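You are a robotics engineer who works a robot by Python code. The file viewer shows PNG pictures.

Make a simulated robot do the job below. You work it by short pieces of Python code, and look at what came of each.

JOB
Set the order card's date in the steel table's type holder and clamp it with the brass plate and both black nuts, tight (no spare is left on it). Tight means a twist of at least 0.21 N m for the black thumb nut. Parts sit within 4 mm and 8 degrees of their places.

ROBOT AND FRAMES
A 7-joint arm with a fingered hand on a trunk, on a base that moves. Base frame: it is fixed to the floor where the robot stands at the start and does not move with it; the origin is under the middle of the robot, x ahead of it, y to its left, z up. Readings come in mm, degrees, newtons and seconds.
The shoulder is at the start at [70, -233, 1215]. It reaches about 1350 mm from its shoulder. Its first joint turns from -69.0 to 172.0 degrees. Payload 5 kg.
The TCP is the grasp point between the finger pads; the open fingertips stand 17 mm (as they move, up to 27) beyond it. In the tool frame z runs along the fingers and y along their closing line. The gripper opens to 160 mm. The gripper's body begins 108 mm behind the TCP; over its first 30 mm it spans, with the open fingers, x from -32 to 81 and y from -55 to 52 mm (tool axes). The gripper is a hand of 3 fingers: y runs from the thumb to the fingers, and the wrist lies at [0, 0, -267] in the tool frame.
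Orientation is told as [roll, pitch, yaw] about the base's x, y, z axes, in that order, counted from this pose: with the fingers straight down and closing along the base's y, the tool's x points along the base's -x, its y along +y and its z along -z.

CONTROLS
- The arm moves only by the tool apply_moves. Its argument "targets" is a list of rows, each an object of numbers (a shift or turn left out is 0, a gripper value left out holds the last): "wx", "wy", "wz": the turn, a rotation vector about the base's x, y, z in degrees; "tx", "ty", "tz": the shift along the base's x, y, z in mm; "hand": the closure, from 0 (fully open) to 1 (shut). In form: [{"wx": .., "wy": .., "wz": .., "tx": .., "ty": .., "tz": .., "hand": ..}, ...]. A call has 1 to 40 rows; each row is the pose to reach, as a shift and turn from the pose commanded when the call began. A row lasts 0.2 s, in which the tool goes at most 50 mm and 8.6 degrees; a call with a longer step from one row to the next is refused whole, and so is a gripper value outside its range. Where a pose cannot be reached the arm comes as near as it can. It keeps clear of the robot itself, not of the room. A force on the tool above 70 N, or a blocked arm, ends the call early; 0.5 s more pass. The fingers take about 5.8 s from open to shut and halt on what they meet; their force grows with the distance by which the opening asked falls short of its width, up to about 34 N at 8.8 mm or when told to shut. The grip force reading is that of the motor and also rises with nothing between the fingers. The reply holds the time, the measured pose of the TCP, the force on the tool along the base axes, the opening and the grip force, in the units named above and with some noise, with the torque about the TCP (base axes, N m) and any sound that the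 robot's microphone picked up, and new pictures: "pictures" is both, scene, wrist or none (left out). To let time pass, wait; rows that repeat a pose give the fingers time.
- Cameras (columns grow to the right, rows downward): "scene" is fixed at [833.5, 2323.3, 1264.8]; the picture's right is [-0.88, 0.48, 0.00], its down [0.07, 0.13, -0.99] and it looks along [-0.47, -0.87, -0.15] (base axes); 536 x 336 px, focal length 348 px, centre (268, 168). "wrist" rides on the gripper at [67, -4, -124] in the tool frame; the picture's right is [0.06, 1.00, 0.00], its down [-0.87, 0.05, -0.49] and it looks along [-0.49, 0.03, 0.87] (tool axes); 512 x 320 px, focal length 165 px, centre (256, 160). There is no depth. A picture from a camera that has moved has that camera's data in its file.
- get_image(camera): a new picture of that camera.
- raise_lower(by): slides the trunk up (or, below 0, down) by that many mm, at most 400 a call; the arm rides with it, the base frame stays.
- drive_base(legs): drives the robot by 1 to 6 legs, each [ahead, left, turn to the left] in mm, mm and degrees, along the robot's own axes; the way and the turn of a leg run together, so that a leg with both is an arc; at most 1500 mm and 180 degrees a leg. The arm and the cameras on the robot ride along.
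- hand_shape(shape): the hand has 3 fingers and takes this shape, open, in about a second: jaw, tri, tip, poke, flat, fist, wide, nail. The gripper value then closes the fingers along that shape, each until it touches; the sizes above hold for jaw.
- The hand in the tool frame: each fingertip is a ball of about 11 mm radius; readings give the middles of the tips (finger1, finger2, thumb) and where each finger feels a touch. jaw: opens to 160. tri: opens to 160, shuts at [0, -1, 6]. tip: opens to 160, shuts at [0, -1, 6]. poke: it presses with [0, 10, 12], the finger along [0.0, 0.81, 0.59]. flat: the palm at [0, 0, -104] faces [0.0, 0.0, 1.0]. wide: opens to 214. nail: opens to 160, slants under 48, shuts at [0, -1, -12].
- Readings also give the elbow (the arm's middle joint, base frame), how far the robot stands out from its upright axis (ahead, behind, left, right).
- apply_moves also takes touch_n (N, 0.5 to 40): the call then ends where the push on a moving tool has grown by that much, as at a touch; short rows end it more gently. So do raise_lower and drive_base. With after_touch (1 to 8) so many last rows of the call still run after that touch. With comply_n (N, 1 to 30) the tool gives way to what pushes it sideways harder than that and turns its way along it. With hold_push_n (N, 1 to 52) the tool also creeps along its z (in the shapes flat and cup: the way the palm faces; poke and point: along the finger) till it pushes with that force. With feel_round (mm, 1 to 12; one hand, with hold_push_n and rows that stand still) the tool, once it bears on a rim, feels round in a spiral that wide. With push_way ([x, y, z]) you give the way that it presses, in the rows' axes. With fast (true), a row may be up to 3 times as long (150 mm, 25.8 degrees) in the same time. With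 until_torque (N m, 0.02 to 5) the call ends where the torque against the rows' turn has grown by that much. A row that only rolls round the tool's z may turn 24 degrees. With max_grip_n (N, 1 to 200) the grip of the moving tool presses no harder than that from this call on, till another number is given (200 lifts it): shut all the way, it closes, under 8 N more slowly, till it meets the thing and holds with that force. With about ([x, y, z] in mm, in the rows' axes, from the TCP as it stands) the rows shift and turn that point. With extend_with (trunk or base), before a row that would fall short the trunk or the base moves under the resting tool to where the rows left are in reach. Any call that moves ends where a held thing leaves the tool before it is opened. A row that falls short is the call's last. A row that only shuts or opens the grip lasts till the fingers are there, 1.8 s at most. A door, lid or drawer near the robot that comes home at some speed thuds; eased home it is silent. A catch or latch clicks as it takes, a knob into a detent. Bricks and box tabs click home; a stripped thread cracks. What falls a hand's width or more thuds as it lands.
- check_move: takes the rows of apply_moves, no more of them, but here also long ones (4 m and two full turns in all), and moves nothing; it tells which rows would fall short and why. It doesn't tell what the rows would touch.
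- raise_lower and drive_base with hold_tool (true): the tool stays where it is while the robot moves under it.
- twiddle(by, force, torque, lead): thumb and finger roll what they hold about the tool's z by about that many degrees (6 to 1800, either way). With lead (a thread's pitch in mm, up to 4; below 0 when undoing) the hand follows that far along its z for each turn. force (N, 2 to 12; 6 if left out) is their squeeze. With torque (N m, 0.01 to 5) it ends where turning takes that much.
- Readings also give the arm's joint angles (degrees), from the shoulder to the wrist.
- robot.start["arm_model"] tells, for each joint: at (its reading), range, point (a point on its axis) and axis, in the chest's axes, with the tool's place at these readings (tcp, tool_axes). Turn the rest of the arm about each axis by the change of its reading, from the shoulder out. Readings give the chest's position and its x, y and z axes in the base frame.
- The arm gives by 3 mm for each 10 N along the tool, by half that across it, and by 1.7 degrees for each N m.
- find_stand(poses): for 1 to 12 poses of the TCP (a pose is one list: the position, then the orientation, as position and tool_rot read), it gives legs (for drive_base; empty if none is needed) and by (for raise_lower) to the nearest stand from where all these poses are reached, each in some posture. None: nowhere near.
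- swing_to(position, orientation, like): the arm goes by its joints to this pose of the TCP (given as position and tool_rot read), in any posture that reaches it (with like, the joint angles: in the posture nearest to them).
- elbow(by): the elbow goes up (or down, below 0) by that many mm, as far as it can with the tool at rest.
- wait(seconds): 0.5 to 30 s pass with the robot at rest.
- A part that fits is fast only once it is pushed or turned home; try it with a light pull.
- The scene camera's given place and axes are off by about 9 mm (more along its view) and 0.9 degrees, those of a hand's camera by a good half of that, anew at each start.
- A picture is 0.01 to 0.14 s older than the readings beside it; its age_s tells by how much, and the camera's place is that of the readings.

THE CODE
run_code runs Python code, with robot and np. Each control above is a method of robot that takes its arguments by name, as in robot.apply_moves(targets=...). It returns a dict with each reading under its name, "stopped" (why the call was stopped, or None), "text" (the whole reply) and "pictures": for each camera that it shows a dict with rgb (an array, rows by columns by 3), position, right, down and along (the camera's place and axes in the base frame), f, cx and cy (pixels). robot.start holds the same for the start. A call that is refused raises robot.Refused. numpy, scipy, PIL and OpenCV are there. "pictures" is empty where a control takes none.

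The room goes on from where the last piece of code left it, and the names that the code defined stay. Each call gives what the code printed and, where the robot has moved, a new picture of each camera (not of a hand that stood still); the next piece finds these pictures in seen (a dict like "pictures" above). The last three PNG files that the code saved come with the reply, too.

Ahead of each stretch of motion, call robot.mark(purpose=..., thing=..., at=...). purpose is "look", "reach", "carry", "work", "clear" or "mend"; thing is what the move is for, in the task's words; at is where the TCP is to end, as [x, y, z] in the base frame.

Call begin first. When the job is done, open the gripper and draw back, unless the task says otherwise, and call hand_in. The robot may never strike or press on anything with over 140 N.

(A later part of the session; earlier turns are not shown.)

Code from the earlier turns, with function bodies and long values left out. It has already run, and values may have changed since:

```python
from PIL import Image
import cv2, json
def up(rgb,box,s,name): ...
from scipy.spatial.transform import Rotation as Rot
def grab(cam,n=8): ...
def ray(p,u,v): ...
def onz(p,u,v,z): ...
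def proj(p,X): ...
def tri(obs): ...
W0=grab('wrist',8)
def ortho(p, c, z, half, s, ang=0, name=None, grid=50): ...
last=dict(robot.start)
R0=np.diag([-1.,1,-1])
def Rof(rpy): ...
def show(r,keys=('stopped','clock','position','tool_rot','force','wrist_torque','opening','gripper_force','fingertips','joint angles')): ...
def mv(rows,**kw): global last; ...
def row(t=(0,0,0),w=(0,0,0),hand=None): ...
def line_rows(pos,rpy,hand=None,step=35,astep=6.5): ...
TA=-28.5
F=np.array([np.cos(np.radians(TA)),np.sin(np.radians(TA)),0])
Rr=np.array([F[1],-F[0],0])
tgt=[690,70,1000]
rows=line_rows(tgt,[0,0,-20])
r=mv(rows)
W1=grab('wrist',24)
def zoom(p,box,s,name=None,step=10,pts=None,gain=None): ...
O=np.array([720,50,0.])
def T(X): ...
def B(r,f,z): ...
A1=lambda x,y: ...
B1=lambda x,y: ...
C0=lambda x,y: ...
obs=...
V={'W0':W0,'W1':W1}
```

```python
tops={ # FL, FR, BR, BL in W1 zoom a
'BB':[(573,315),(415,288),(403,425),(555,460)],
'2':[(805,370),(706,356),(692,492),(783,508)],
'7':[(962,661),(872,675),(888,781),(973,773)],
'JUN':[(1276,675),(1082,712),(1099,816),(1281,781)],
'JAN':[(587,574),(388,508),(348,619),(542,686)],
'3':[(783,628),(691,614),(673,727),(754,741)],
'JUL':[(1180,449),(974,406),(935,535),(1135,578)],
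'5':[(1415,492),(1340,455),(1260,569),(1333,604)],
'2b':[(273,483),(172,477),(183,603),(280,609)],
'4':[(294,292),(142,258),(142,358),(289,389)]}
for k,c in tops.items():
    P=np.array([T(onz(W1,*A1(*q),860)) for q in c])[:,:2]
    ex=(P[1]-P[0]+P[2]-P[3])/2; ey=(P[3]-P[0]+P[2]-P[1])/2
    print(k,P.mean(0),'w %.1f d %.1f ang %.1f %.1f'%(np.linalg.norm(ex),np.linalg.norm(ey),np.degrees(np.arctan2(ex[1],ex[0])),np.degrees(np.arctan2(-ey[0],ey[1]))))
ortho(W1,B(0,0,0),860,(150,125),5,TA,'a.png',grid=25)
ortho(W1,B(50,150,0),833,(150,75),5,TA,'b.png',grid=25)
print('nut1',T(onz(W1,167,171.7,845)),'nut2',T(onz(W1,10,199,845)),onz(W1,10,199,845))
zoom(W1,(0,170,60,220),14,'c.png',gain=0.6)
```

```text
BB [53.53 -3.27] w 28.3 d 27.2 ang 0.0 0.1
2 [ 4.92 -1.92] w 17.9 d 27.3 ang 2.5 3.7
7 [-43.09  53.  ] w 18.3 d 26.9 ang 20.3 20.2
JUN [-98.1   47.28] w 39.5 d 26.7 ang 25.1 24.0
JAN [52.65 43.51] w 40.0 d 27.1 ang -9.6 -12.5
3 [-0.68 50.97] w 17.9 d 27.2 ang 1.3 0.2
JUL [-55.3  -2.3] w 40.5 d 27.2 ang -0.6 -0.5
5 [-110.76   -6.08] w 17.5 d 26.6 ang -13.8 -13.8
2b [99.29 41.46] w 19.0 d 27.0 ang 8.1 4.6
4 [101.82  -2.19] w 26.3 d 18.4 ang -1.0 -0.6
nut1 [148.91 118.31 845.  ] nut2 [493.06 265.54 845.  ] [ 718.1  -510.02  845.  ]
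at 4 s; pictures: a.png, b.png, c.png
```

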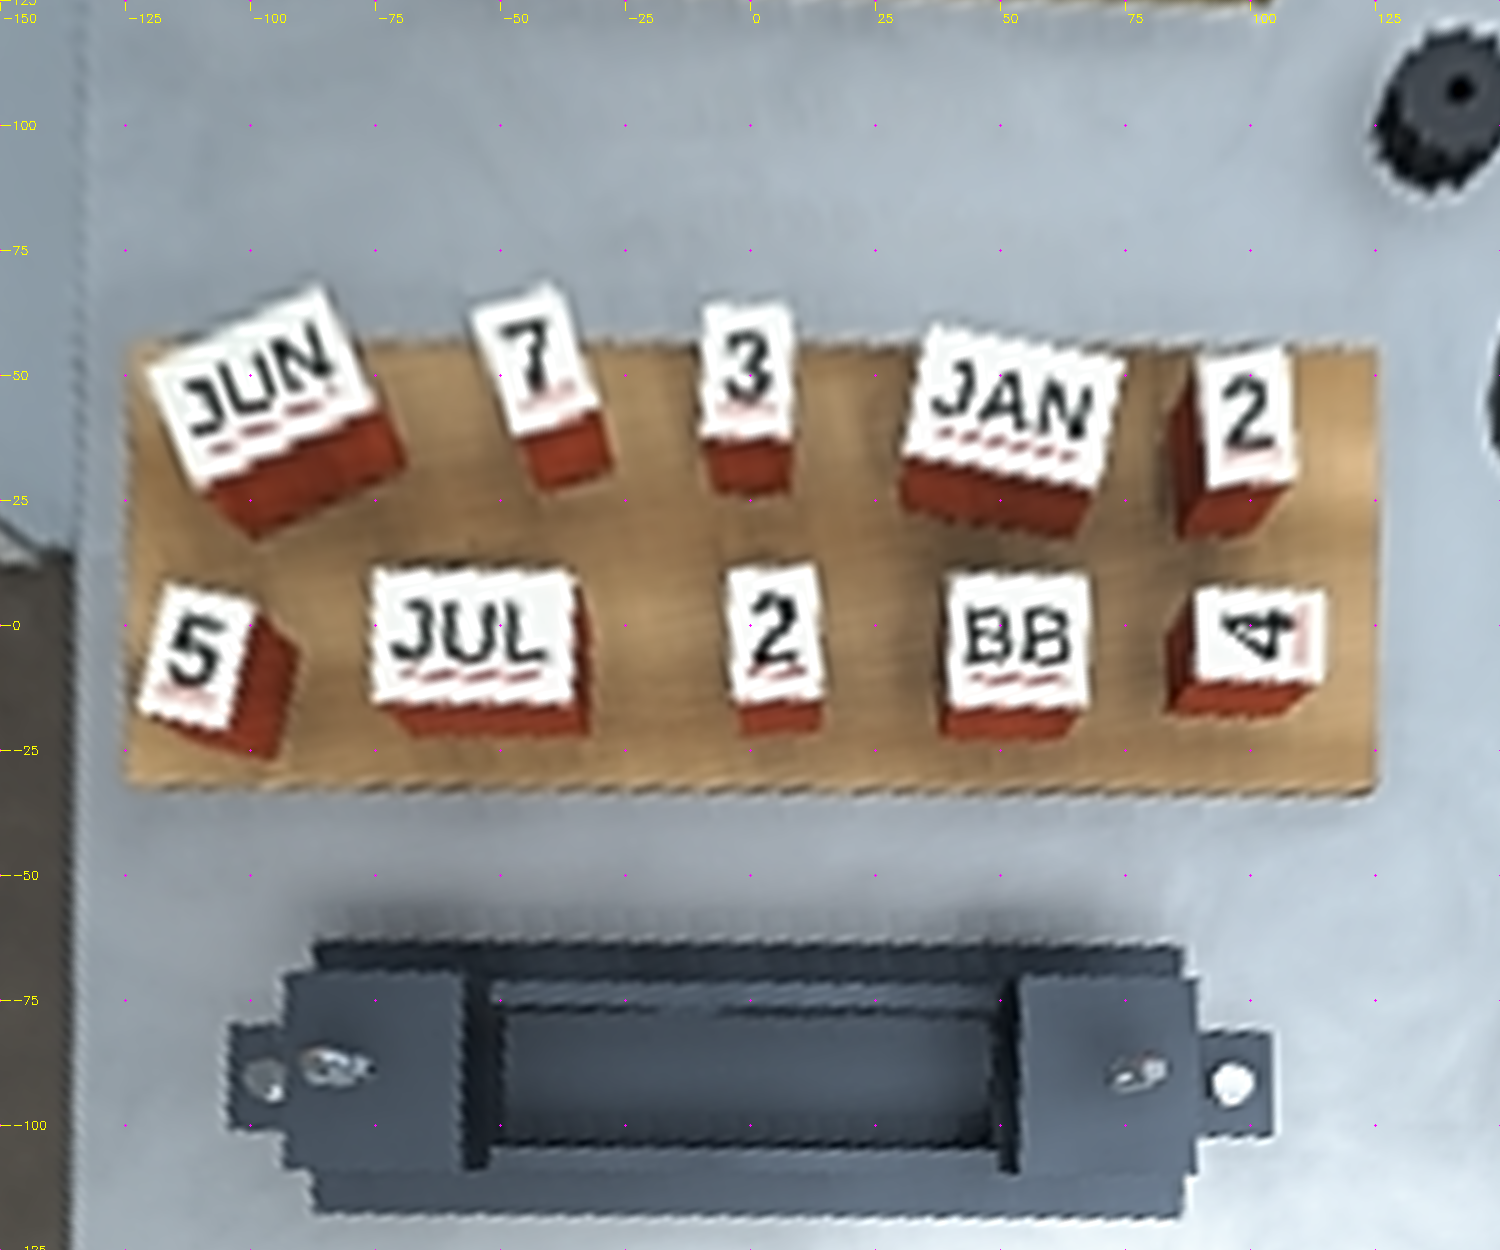

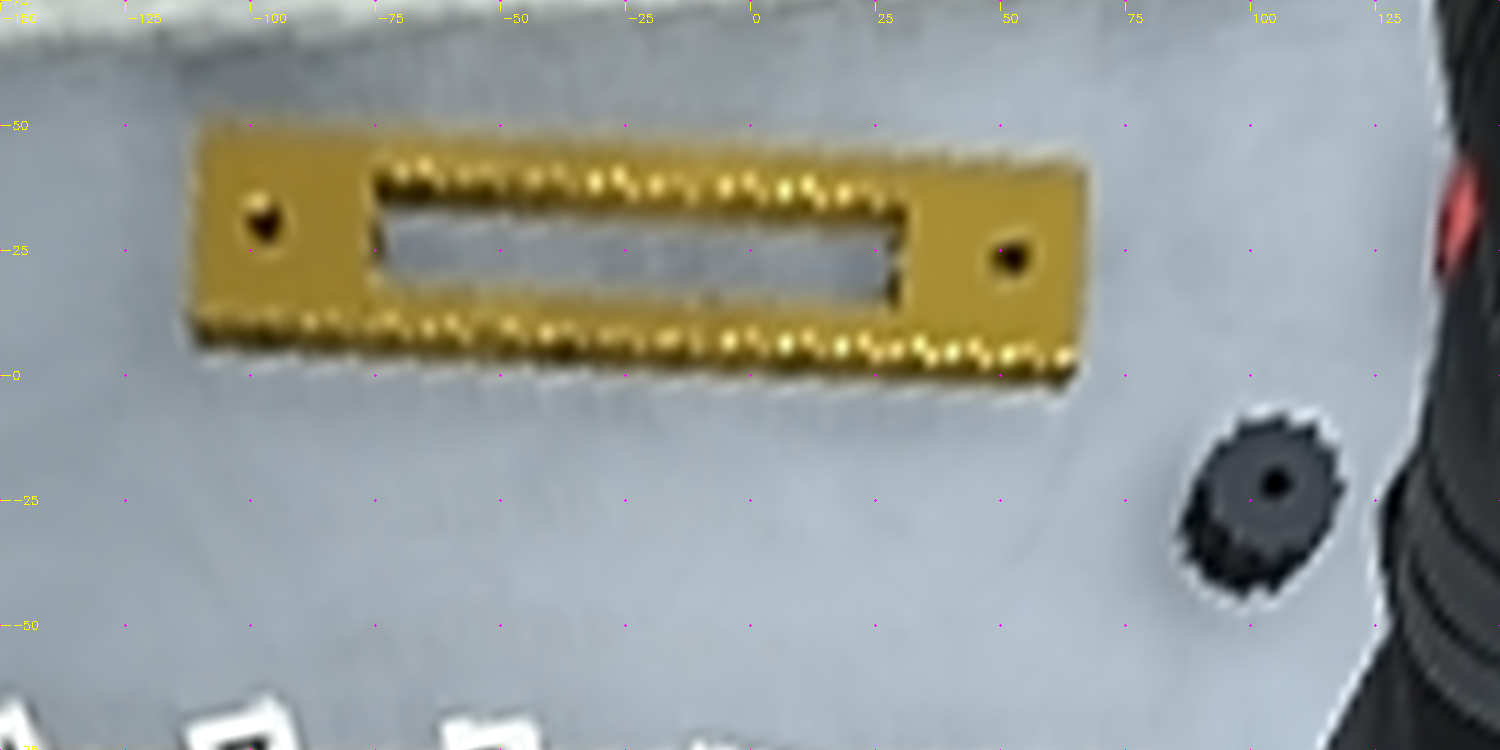

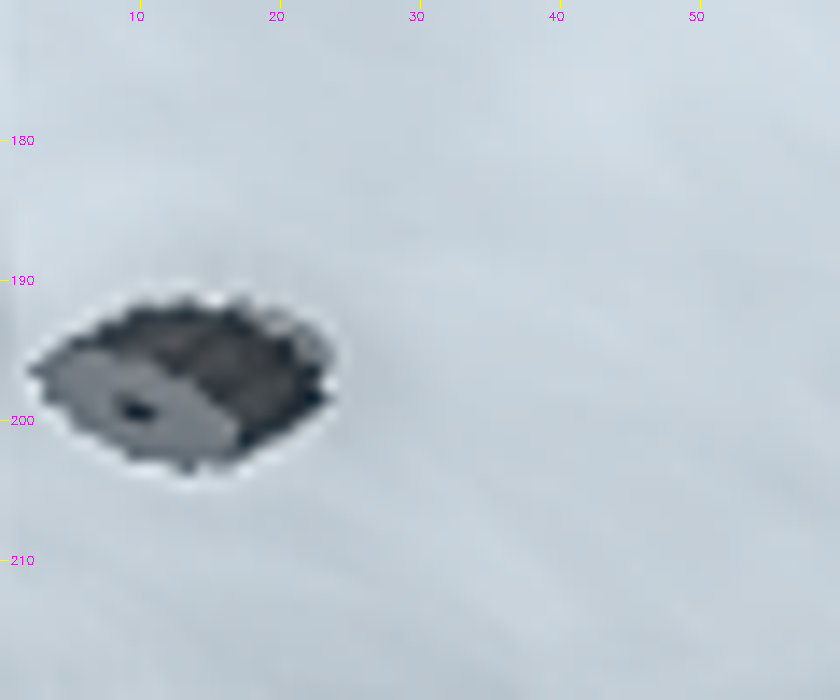

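```python
tgt=B(53.5,-3.3,915)
robot.mark(purpose='reach',thing='type BB',at=list(tgt))
r=robot.hand_shape(shape='tip'); last=r; show(r)
rows=line_rows(tgt,[0,0,TA+90],hand=0.72,astep=4.5)
c=robot.check_move(targets=rows); print(c['text'])
if 'every row is in reach' in c['text']:
    r=mv(rows); show(r)
def snap(name,n=12):
    p=grab('wrist',n); p['last']={k:v for k,v in last.items() if k!='pictures'}; V[name]=p; return p
W2=snap('W2')
zoom(W2,(0,0,512,320),3,'a.png',step=50)
```

```text
clock: 4.5
position: [689.0, 69.3, 1000.5]
tool_rot: [0.3, -0.2, -19.9]
force: [-0.1, -0.2, -0.7]
wrist_torque: [0.01, -0.01, 0.01]
opening: 160.0
gripper_force: 0.0
shape: tip
fingertips: [[14.4, 89.9, 5.3], [-15.0, 89.6, 5.5], [-0.5, -91.5, 4.8]]
joint angles: [120.8, 13.1, -112.3, 105.9, -67.5, 24.3, 111.7]
elbow: [556.0, -326.1, 1489.3]
trunk travel left (down, up): [-605.0, 335.0]
robot x, y, heading: [-2.0, 1.8, -0.1]
stands out: [750.0, 280.0, 280.0, 410.0]
chest position: [6.6, -2.6, 1214.6]
chest axes: [[1.0, 0.0, -0.0047], [0.0, 1.0, 0.002], [0.0047, -0.002, 1.0]]
every row is in reach
fingertips at the last pose, as now bent (base frame): [[606.0, 34.0, 909.0], [620.0, 61.0, 909.0], [773.0, -40.0, 911.0]]
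clock: 9.0
position: [693.3, 3.6, 915.2]
tool_rot: [-0.3, -0.1, 61.5]
force: [-0.4, 0.0, -1.4]
wrist_torque: [0.0, 0.0, 0.01]
opening: 44.9
gripper_force: 0.0
shape: tip
fingertips: [[14.5, 33.0, 6.3], [-14.8, 32.4, 6.0], [0.3, -35.4, 4.4]]
joint angles: [122.0, 14.8, -125.3, 110.7, -55.5, 19.6, 30.8]
elbow: [551.3, -344.3, 1490.0]
joints allow a turn about the tool's z of: [140.0, -210.0]
trunk travel left (down, up): [-605.0, 335.0]
robot x, y, heading: [-2.0, 1.8, -0.1]
stands out: [773.0, 280.0, 280.0, 437.0]
chest position: [6.6, -2.8, 1214.9]
chest axes: [[1.0, 0.0, -0.0047], [0.0, 1.0, 0.0022], [0.0047, -0.0022, 1.0]]
at 9 s; pictures: scene, wrist, a.png
```

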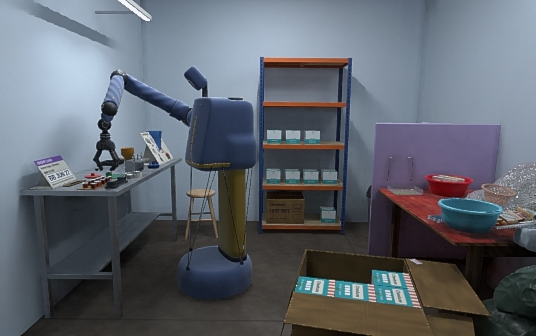

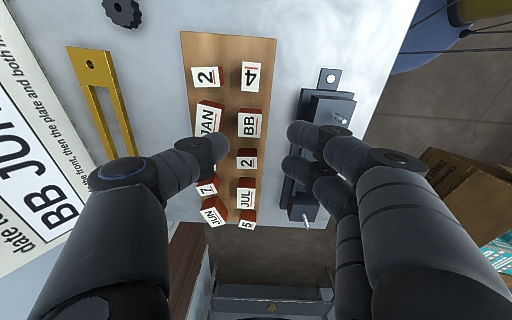

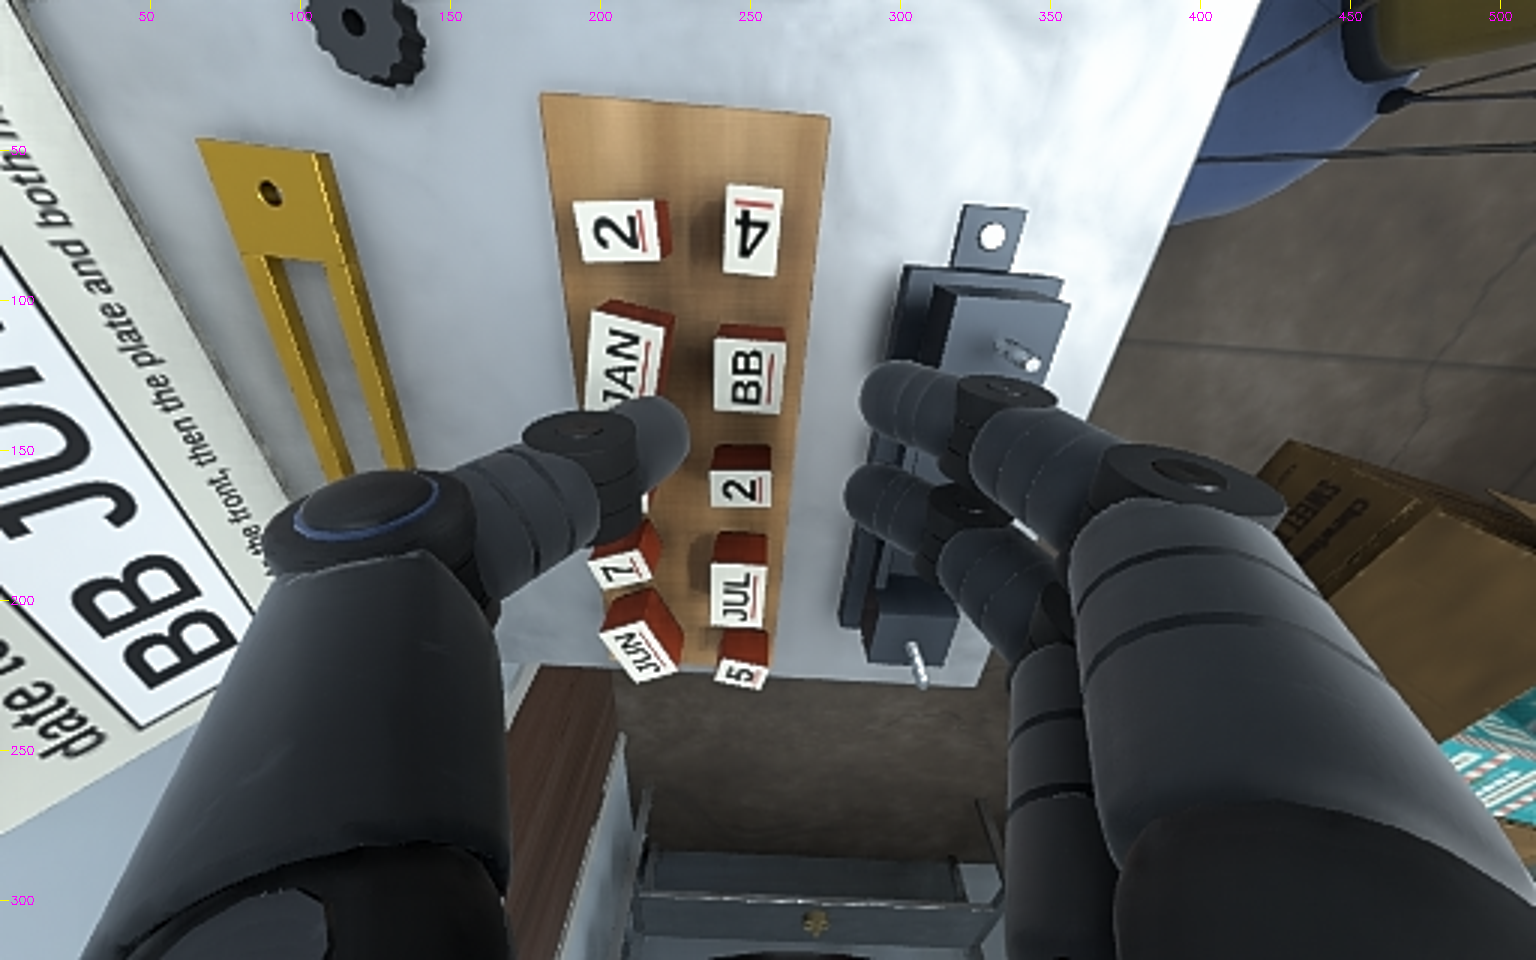

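```python
zoom(W2,(170,20,300,150),9,'a.png')
zoom(W2,(185,140,335,240),10,'b.png',gain=0.7)
zoom(W2,(270,60,370,180),10,'c.png',gain=0.6)
for i in range(3):
    p=robot.get_image(camera='wrist')['pictures']['wrist']; print([list(np.round(p[k],4)) for k in('position','right','along')])
```

```text
[[np.float64(663.7), np.float64(-56.7), np.float64(1039.6)], [np.float64(-0.9072), np.float64(0.4206), np.float64(-0.0054)], [np.float64(0.2108), np.float64(0.4435), np.float64(-0.8711)]]
[[np.float64(663.7), np.float64(-56.7), np.float64(1039.6)], [np.float64(-0.9072), np.float64(0.4206), np.float64(-0.0054)], [np.float64(0.2108), np.float64(0.4435), np.float64(-0.8711)]]
[[np.float64(663.7), np.float64(-56.7), np.float64(1039.6)], [np.float64(-0.9072), np.float64(0.4206), np.float64(-0.0054)], [np.float64(0.2108), np.float64(0.4435), np.float64(-0.8711)]]
at 9 s; pictures: a.png, b.png, c.png
```

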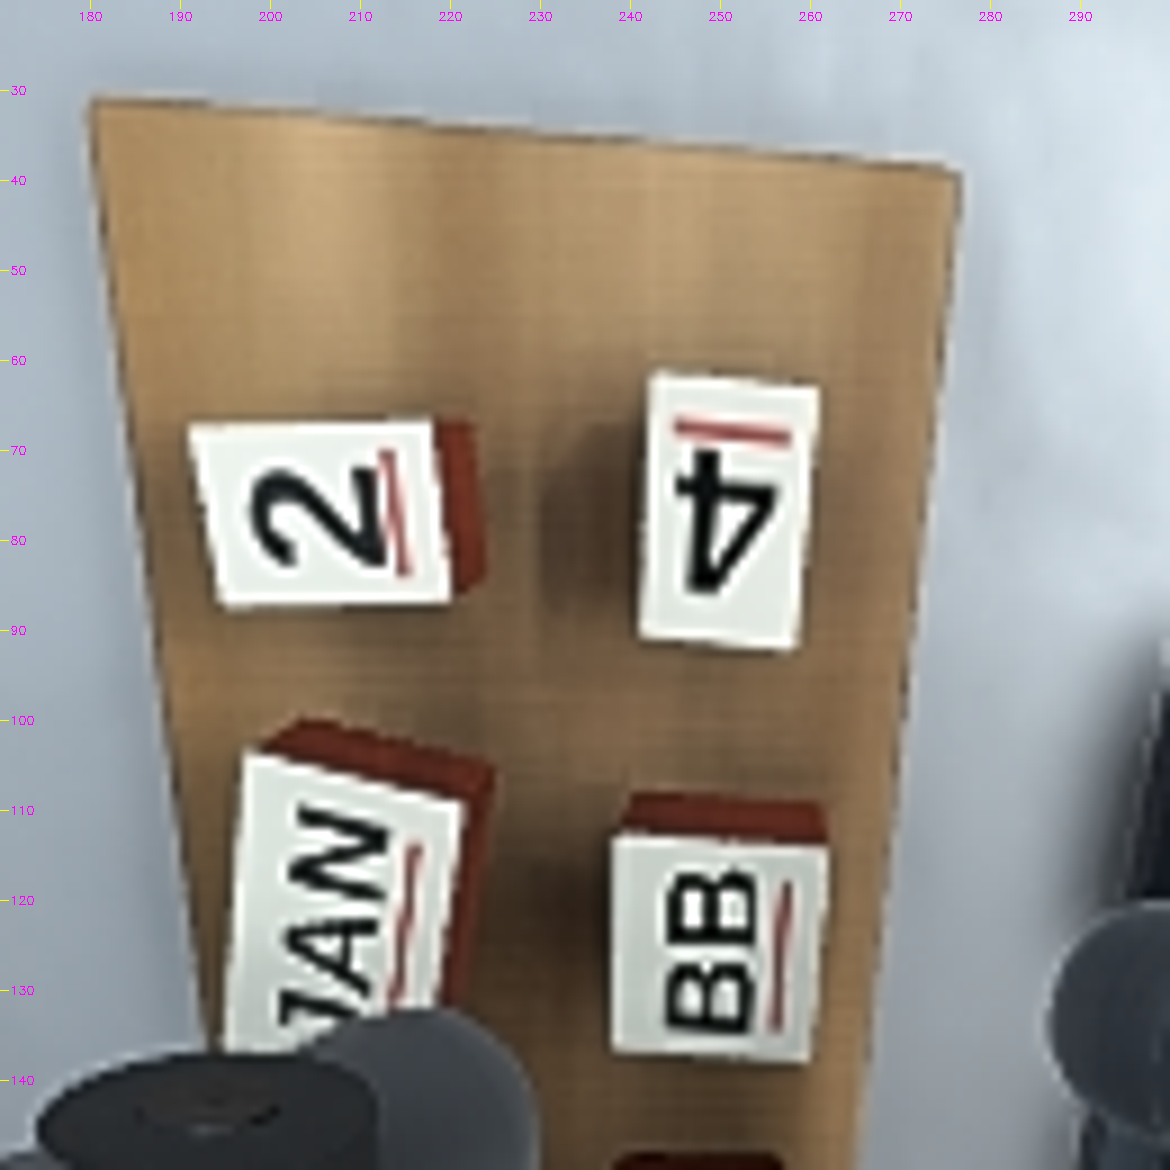

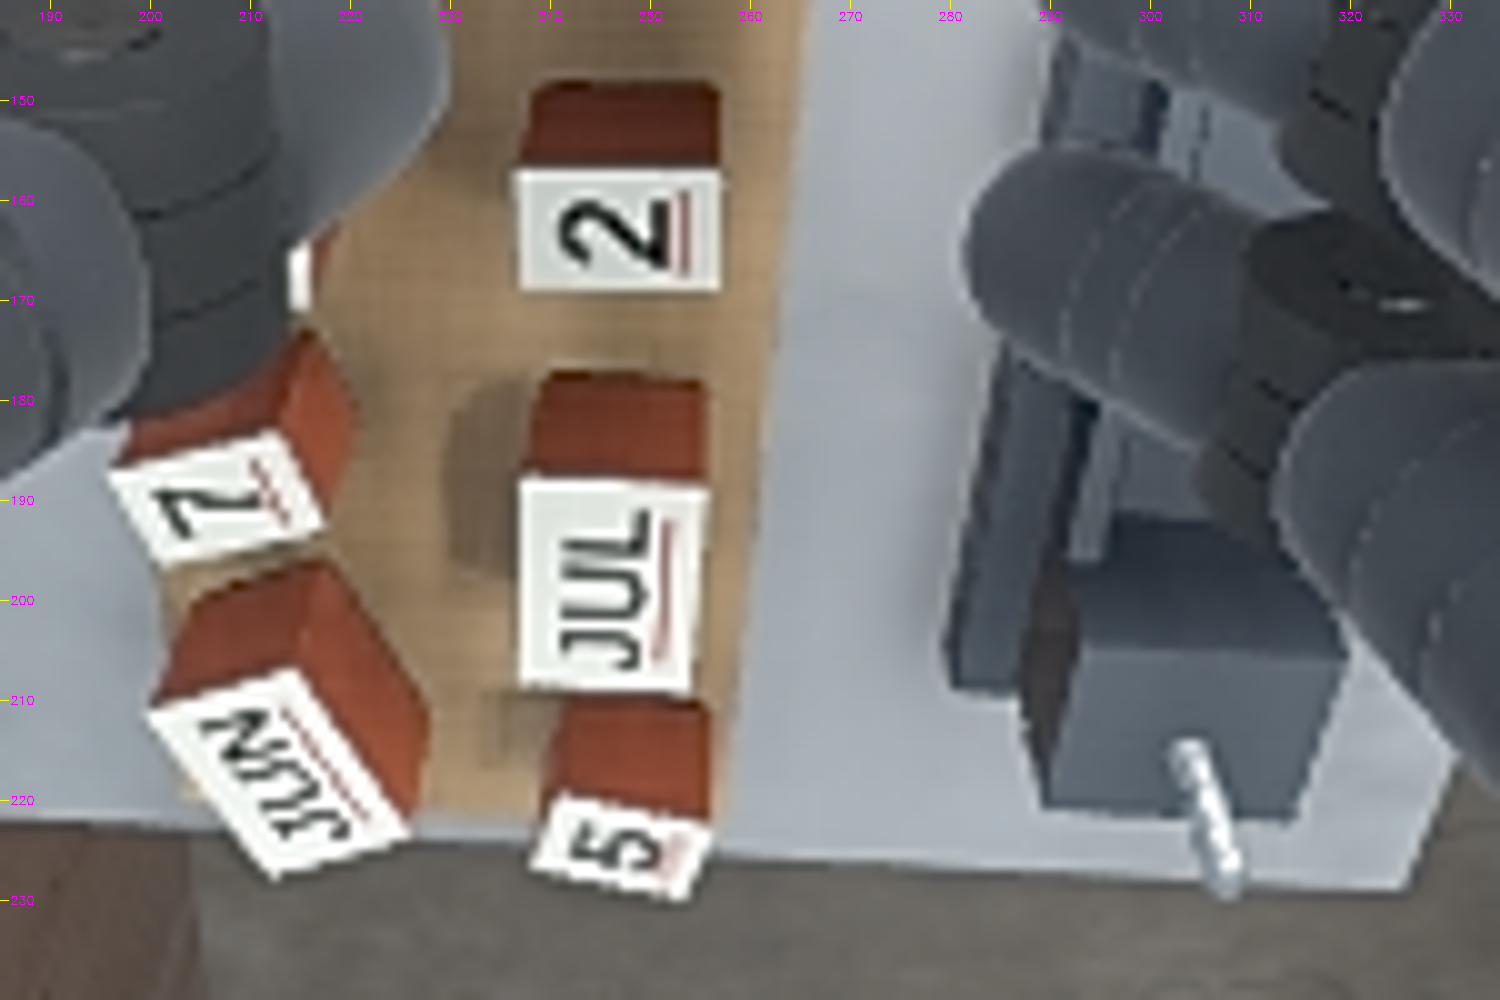

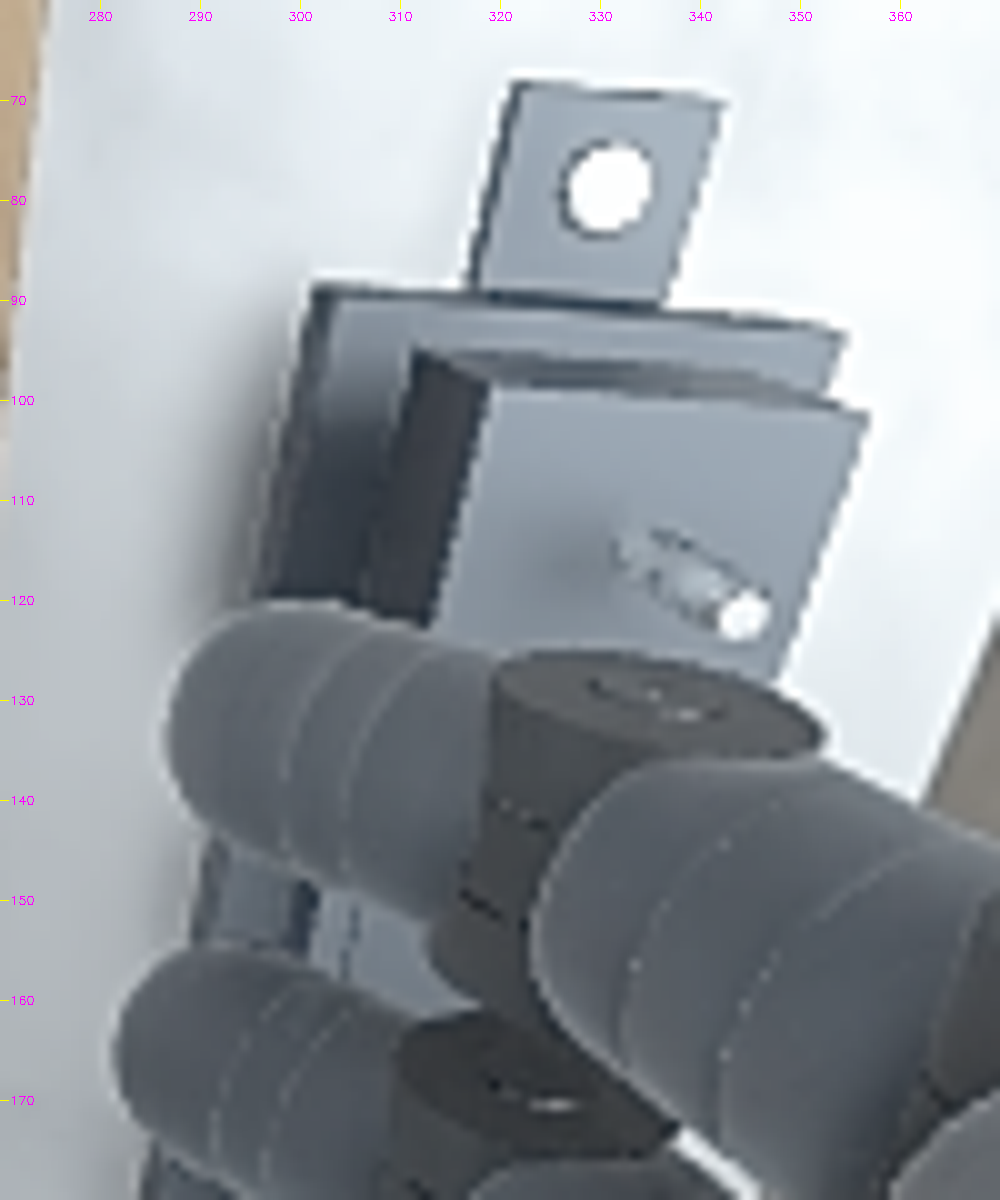

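```python
from scipy.optimize import least_squares
A2=lambda x,y:(170+x/9,20+y/9); B2=lambda x,y:(185+x/10,140+y/10); C2=lambda x,y:(270+x/10,60+y/10)
def add(k,v,uv): obs.setdefault(k,{})[v]=uv
CN=['FL','FR','BR','BL']
for k,c in tops.items():
    for n,q in zip(CN,c): add(k+'_'+n,'W1',A1(*q))
t2={'BB':[A2(809,1063),A2(829,845),A2(613,833),A2(612,1050)],
'4':[A2(797,652),A2(820,387),A2(650,370),A2(640,637)],
'2b':[A2(452,601),A2(431,418),A2(187,424),A2(221,606)],
'JAN':[None,A2(466,802),A2(245,749),None],
'2':[B2(720,291),B2(721,170),B2(514,168),B2(521,289)],
'JUL':[B2(691,695),B2(708,486),B2(520,476),B2(519,688)],
'5':[B2(688,902),B2(712,824),B2(560,791),B2(529,868)],
'7':[B2(328,528),B2(279,430),B2(107,470),B2(161,566)],
'JUN':[B2(413,834),B2(293,667),B2(146,709),B2(274,881)]}
for k,c in t2.items():
    for n,q in zip(CN,c):
        if q: add(k+'_'+n,'W2',q)
add('bFR','W2',A2(961,170)); add('bBR','W2',A2(90,100)); add('bBR','W1',A1(88,582))
add('tcorner','W2',B2(1406,891)); add('boltR','W2',C2(607,188))
add('studRb','W2',C2(645,553)); add('studRt','W2',C2(743,615)); add('studLb','W2',B2(1188,752)); add('studLt','W2',B2(1229,886))
add('pL_FR','W2',B2(1350,655)); add('pL_BR','W2',B2(1080,645)); add('pL_BL','W2',B2(1042,810)); add('pL_FL','W2',B2(1295,822))
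add('baseFR','W2',C2(850,332))
add('pR_FR','W2',C2(871,412)); add('pR_BR','W2',C2(492,381)); add('pR_FR','W1',B1(161,152)); add('pR_BR','W1',B1(149,414))
sil=[('W2',0,[C2(166,735),C2(190,660),C2(250,610),C2(185,800)]),
     ('W2',1,[C2(113,1050),C2(140,985),C2(200,947),C2(135,1110)]),
     ('W2',2,[B2(450,65),A2(515,1075),A2(440,1010),B2(420,145)]),
     ('W0',2,[C0(660,172),C0(760,210),C0(815,310)])]
W0['last']={k:v for k,v in robot.start.items() if k!='pictures'}
W1['last']={'position':[689.0, 69.2, 1000.7],'tool_rot':[0.4, -0.2, -19.9],'fingertips':[[14.4, 89.9, 5.3], [-15.0, 89.6, 5.5], [-0.5, -91.5, 4.8]]}
def toolR(l): return Rof(l['tool_rot']).as_matrix()@R0
def camR(p):
    M=np.stack([p['right'],p['down'],p['along']],1); u,s,vt=np.linalg.svd(M); return u@vt
for n in V:
    p=V[n]; Rt=toolR(p['last']); print(n,Rt.T@(p['position']-p['last']['position']),np.round((Rt.T@camR(p)).T.ravel()*100,2))
MR=Rot.from_matrix([toolR(p['last']).T@camR(p) for p in V.values()]).mean().as_matrix()
Mt=np.mean([toolR(p['last']).T@(p['position']-p['last']['position']) for p in V.values()],0)
def corr(p,m,d=np.zeros(6)):
    Rc=camR(p); Rt=Rc@MR.T; tcp=p['position']-Rt@Mt
    Rt=Rot.from_rotvec(d[3:],degrees=True).as_matrix()@Rt; tcp=tcp+d[:3]
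    Rn=Rt@Rot.from_rotvec(m[3:6],degrees=True).as_matrix()@MR
    q=dict(p); q.update(position=tcp+Rt@(Mt+m[:3]),right=Rn[:,0],down=Rn[:,1],along=Rn[:,2],Rt=Rt,tcp=tcp,f=p['f']*(1+m[6]/100))
    return q
def ba(fprior=0.01,verbose=True,skip=()):
    global M,C,PT
    keys=[k for k,o in obs.items() if len(o)>=2]; vs=sorted({v for k in keys for v in obs[k]})
    X0=np.array([tri([(V[n],*uv) for n,uv in obs[k].items()])[0] for k in keys])
    tk=[i for i,k in enumerate(keys) if k.split('_')[0] in tops]
    pk=[i for i,k in enumerate(keys) if k[:3] in('pL_','pR_') or k in('studRb','studLb')]
    idx={v:[i for i,k in enumerate(keys) if v in obs[k]] for v in vs}
    uv={v:np.array([obs[keys[i]][v] for i in idx[v]]) for v in vs}
    def un(x): return x[:7],x[7:7+6*len(vs)].reshape(-1,6),x[7+6*len(vs):].reshape(-1,3)
    def res(x,ret=False):
        m,d,X=un(x); cs={v:corr(V[v],m,d[i]) for i,v in enumerate(vs)}
        a=[((proj(cs[v],X[idx[v]])-uv[v])/0.3).ravel() for v in vs]
        s=[]
        for v,i,pts in sil:
            c=cs[v]; ctr=c['tcp']+c['Rt']@np.array(c['last']['fingertips'][i])
            for q in pts:
                o,dd=ray(c,*q); s.append((np.linalg.norm(np.cross(ctr-o,dd))-11)/0.5)
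        if ret: return cs,a,s
        return np.concatenate(a+[s,m[:3]/4,m[3:6]/0.5,[m[6]/fprior],(d[:,:3]/0.2).ravel(),(d[:,3:]/0.07).ravel(),(X[tk,2]-X[tk,2].mean())/0.1,(X[pk,2]-X[pk,2].mean())/0.1])
    s=least_squares(res,np.concatenate([np.zeros(7+6*len(vs)),X0.ravel()]),loss='soft_l1',f_scale=2)
    M,d,X=un(s.x); C,a,sr=res(s.x,True); PT=dict(zip(keys,X))
    cov=np.linalg.inv(s.jac.T@s.jac)
    print('mount',M,'sd',np.sqrt(np.diag(cov))[:7]); print('rms',{v:round(float(np.sqrt(np.mean(e**2))*.3),2) for v,e in zip(vs,a)},'sil',np.array(sr)*.5); print(d)
    if verbose:
        for k in keys: print(k,T(PT[k]))
ba(fprior=2,verbose=False); ba()
```

```text
W0 [  65.84   -4.6  -125.57] [  6.37  99.8    0.05 -86.81   5.56 -49.33 -49.23   3.1   86.99]
W1 [  65.41   -5.   -123.77] [  6.16  99.81   0.19 -86.93   5.46 -49.13 -49.05   2.86  87.1 ]
W2 [  66.9    -3.41 -124.5 ] [  6.33  99.8    0.01 -87.01   5.52 -48.98 -48.89   3.09  87.18]
mount [-6.93 -0.72  4.9   0.29 -0.16 -0.02  0.81] sd [0.58 0.32 0.82 0.09 0.11 0.12 0.42]
rms {'W0': 0.32, 'W1': 0.21, 'W2': 0.2} sil [ 0.38  0.24 -0.14  0.11  0.06 -0.66 -1.4  -0.35  0.9  -0.18  0.07  0.99
  0.76  0.61 -0.06]
[[-0.06 -0.03 -0.03 -0.    0.09 -0.06]
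 [ 0.37  0.05  0.11 -0.01 -0.09  0.03]
 [-0.25 -0.01 -0.08  0.01 -0.    0.  ]]
mount [-7.76 -0.98  6.    0.21 -0.1  -0.13  0.  ] sd [0.39 0.29 0.58 0.08 0.1  0.11 0.01]
rms {'W0': 0.33, 'W1': 0.21, 'W2': 0.2} sil [ 0.45  0.27 -0.15  0.18  0.05 -0.67 -1.41 -0.35  0.93 -0.2  -0.05  1.08
  0.57  0.58  0.11]
[[-0.07  0.   -0.05  0.02  0.14 -0.03]
 [ 0.43 -0.02  0.06 -0.02 -0.09  0.03]
 [-0.27  0.02 -0.01  0.02 -0.02 -0.01]]
tcorner [-155.07 -149.57  817.36]
bFR [138.84 -15.54 823.5 ]
bFL [-141.37  -13.92  820.95]
bBL [-140.35   82.98  824.26]
boltR [106.49 -81.35 824.48]
boltL [-108.45  -81.12  823.67]
studRb [ 73.91 -81.63 857.41]
studRt [ 74.04 -81.06 881.75]
studLb [-76.93 -80.41 857.39]
studLt [-76.12 -80.89 880.72]
JUN_FR [-75.56  54.47 851.59]
JUN_FL [-111.87   36.93  851.57]
JUN_BL [-122.76   60.92  851.64]
JUN_BR [-86.3   78.22 851.62]
5_FR [-105.89  -11.23  851.59]
5_FL [-123.39   -7.77  851.62]
5_BL [-117.39   18.74  851.62]
5_BR [-99.77  14.18 851.61]
4_FR [116.1   -0.86 851.61]
4_FL [ 89.87  -0.36 851.61]
4_BL [ 90.09  17.61 851.58]
4_BR [116.4   17.16 851.6 ]
pL_FR [-55.58 -99.9  857.4 ]
pL_FL [ -91.31 -100.07  857.38]
pL_BL [-91.52 -61.4  857.36]
pL_BR [-56.23 -61.28 857.37]
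baseFR [  93.34 -111.27  828.78]
baseFL [ -96.49 -110.37  828.23]
BB_FL [ 39.97  -6.   851.59]
BB_FR [ 68.36  -5.89 851.6 ]
BB_BR [ 68.15  20.39 851.61]
BB_BL [ 39.86  20.5  851.61]
2_FL [ -3.36  -5.47 851.6 ]
2_FR [ 14.76  -4.29 851.61]
2_BR [ 12.98  21.99 851.61]
2_BL [ -4.91  21.13 851.61]
7_FL [-47.57  47.8  851.6 ]
7_FR [-30.37  54.08 851.61]
7_BR [-39.45  78.71 851.6 ]
7_BL [-56.77  72.88 851.6 ]
JAN_FR [ 70.37  38.08 851.6 ]
JAN_BR [ 75.15  63.92 851.62]
JUL_FL [-76.34  -5.89 851.61]
JUL_FR [-35.77  -5.82 851.6 ]
JUL_BR [-35.57  20.81 851.62]
JUL_BL [-76.63  20.93 851.62]
2b_FL [ 92.54  38.63 851.59]
2b_FR [110.6   40.32 851.61]
2b_BR [108.29  66.62 851.61]
2b_BL [ 90.24  64.96 851.6 ]
bBR [138.88  82.88 824.53]
pR_FR [  88.93 -100.52  857.38]
pR_BR [ 89.26 -61.56 857.38]
at 9 s; pictures: none, as the robot has not moved
```

```python
def onr(p,u,v,r):
    o,d=ray(p,u,v); return o+d*(r-(o-O)@Rr)/(d@Rr)
def onf(p,u,v,f):
    o,d=ray(p,u,v); return o+d*(f-(o-O)@F)/(d@F)
for q in [(1068,560),(1103,560),(1115,512),(1200,518)]: print(T(onr(C['W2'],*B2(*q),-55.9)))
ortho(C['W1'],B(0,-81,0),840,(100,40),8,TA,'a.png',grid=10)
ortho(C['W2'],B(50,20,0),851.6,(50,50),10,TA,'b.png',grid=10)
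for q in [(377,207),(350,460)]: print('pR left',T(onz(C['W1'],*B1(*q),857.4)))
print(C['W2']['tcp'],T(C['W2']['tcp']),last['position'])
print(seen['wrist']['position'],W2['position'])
```

```text
[-55.9  -62.06 839.86]
[-55.9  -67.55 839.4 ]
[-55.9  -71.79 827.82]
[-55.9  -85.42 828.1 ]
pR left [  53.65 -100.58  857.4 ]
pR left [ 53.52 -61.82 857.4 ]
[691.61   3.15 914.94] [ 54.72  -2.6  914.94] [693.3, 3.6, 915.2]
[ 663.7  -56.7 1039.6] [ 663.7  -56.7 1039.6]
at 9 s; pictures: a.png, b.png
```

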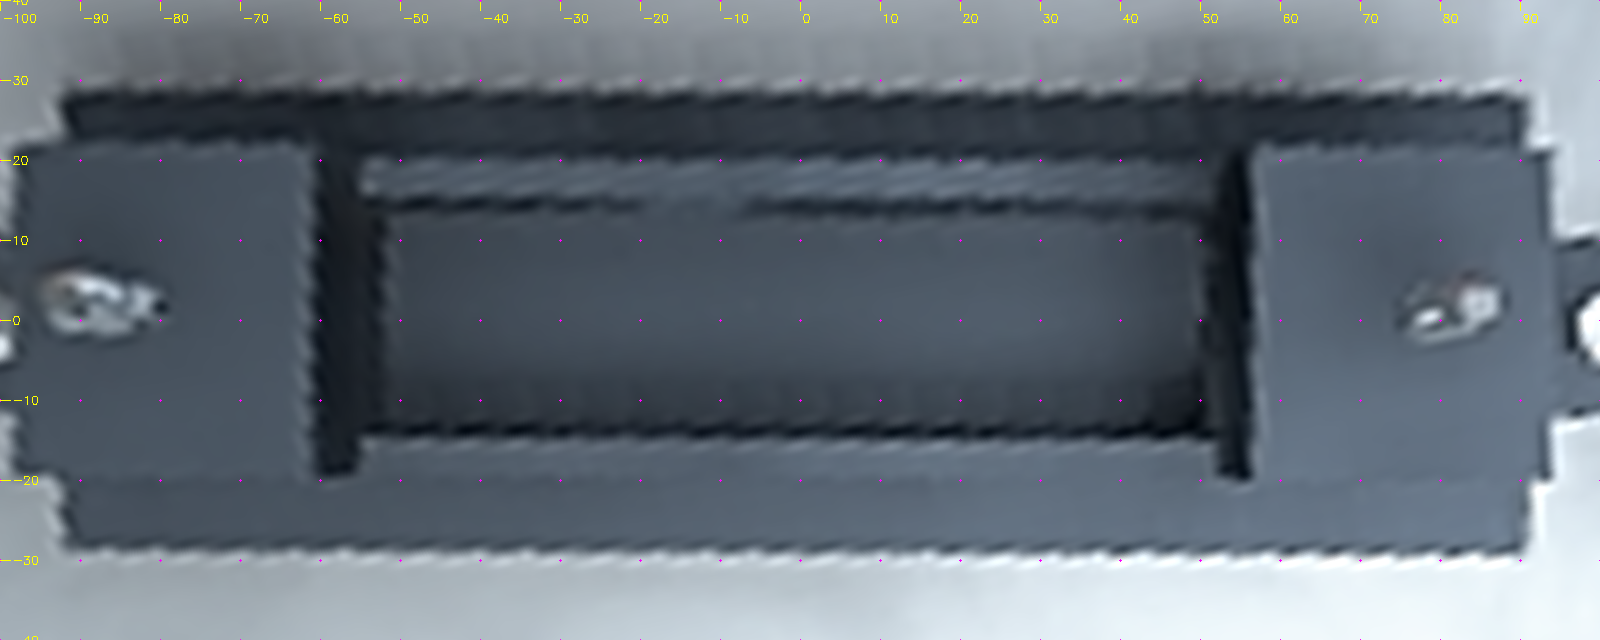

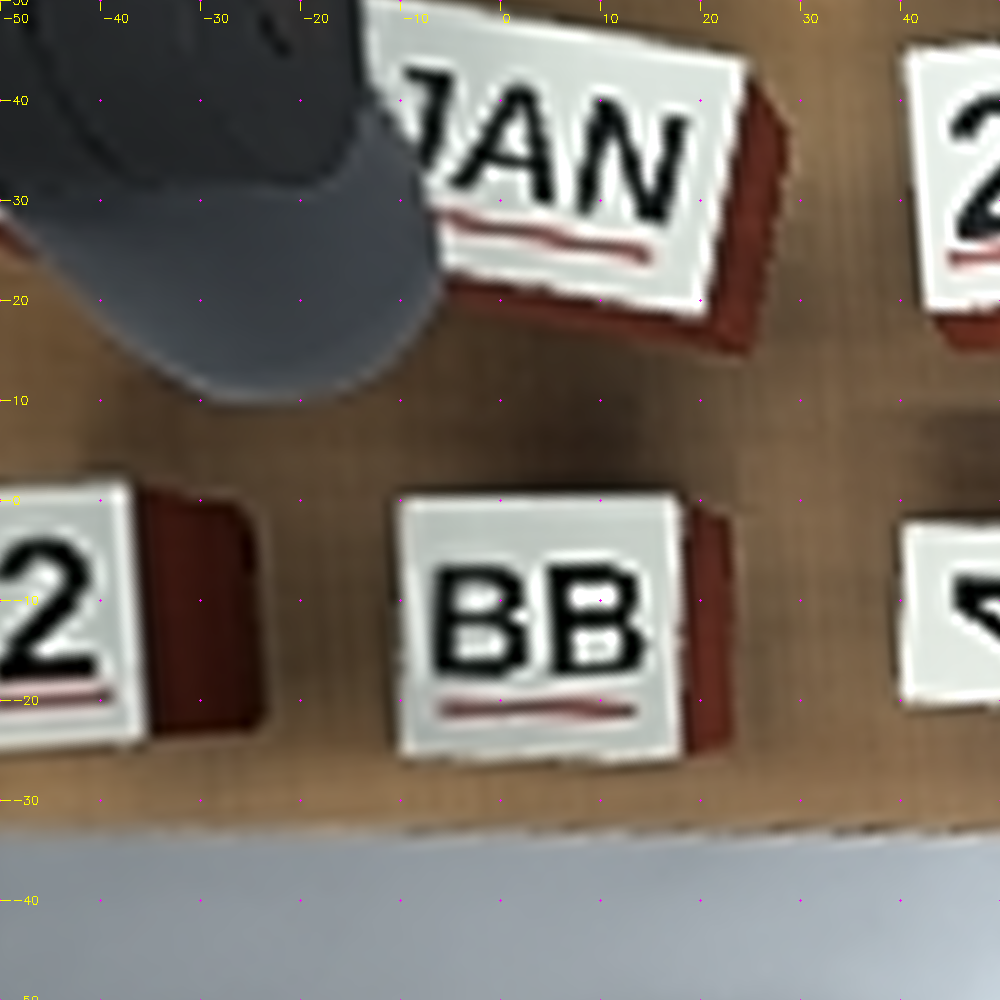

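```python
Vs=dict(V)
def fromreading(p):
    q=dict(p); Rt=toolR(p['last']); Rn=Rt@MR
    q.update(position=np.array(p['last']['position'])+Rt@Mt,right=Rn[:,0],down=Rn[:,1],along=Rn[:,2]); return q
V={k:fromreading(p) for k,p in Vs.items()}
ba(fprior=2,verbose=False); ba(verbose=False)
for k in('tcorner','bFR','bFL','bBL','bBR','BB_BL','studRt','studLt'): print(k,T(PT[k]))
V=Vs; ba(verbose=False)
def ballpts(c,i,n=24,R=11):
    ctr=c['tcp']+c['Rt']@np.array(c['last']['fingertips'][i]); d=ctr-c['position']; L=np.linalg.norm(d); d/=L
    a=np.cross(d,[0,0,1.]); a/=np.linalg.norm(a); b=np.cross(d,a); t=np.linspace(0,2*np.pi,n,endpoint=False)
    rr=R*L/np.sqrt(L*L-R*R)
    return proj(c,ctr+rr*(np.outer(np.cos(t),a)+np.outer(np.sin(t),b)))
zoom(W2,(185,110,325,190),11,'a.png',gain=0.6,pts=np.vstack([ballpts(C['W2'],i) for i in range(3)]))
zoom(W1,(110,110,400,195),6,'b.png',gain=0.6,pts=np.vstack([ballpts(C['W1'],i) for i in range(3)]))
```

```text
mount [-6.75 -0.64  5.3   0.38 -0.3  -0.3   0.96] sd [0.58 0.33 0.82 0.09 0.11 0.12 0.41]
rms {'W0': 0.32, 'W1': 0.22, 'W2': 0.2} sil [ 0.38  0.3  -0.05  0.05 -0.1  -0.71 -1.32 -0.57  1.13 -0.07 -0.09  1.28
  0.27  0.47  0.29]
[[-0.05 -0.02  0.04 -0.04  0.03 -0.05]
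 [ 0.84  0.03 -0.    0.01 -0.12  0.  ]
 [-0.49 -0.01 -0.03 -0.03  0.04  0.05]]
mount [-7.77 -0.95  6.63  0.29 -0.22 -0.42  0.  ] sd [0.39 0.3  0.61 0.08 0.1  0.1  0.01]
rms {'W0': 0.33, 'W1': 0.22, 'W2': 0.2} sil [ 0.48  0.35 -0.05  0.15 -0.09 -0.69 -1.3  -0.57  1.17 -0.09 -0.2   1.36
  0.08  0.48  0.5 ]
[[-0.06  0.02  0.01 -0.01  0.07 -0.02]
 [ 1.   -0.05 -0.06 -0.01 -0.12  0.  ]
 [-0.49  0.03  0.04 -0.02  0.01  0.03]]
tcorner [-155.66 -149.89  817.6 ]
bFR [137.32 -14.24 823.64]
bFL [-142.72  -14.31  821.32]
bBL [-142.23   82.53  824.85]
bBR [136.71  83.66 825.59]
BB_BL [ 38.35  21.19 851.71]
studRt [ 73.1  -80.26 881.32]
studLt [-77.25 -80.97 880.61]
mount [-7.76 -0.98  6.    0.21 -0.1  -0.13  0.  ] sd [0.39 0.29 0.58 0.08 0.1  0.11 0.01]
rms {'W0': 0.33, 'W1': 0.21, 'W2': 0.2} sil [ 0.45  0.27 -0.15  0.18  0.05 -0.67 -1.41 -0.35  0.93 -0.2  -0.05  1.08
  0.57  0.58  0.11]
[[-0.07  0.   -0.05  0.02  0.14 -0.03]
 [ 0.43 -0.02  0.06 -0.02 -0.09  0.03]
 [-0.27  0.02 -0.01  0.02 -0.02 -0.01]]
at 9 s; pictures: a.png, b.png
```

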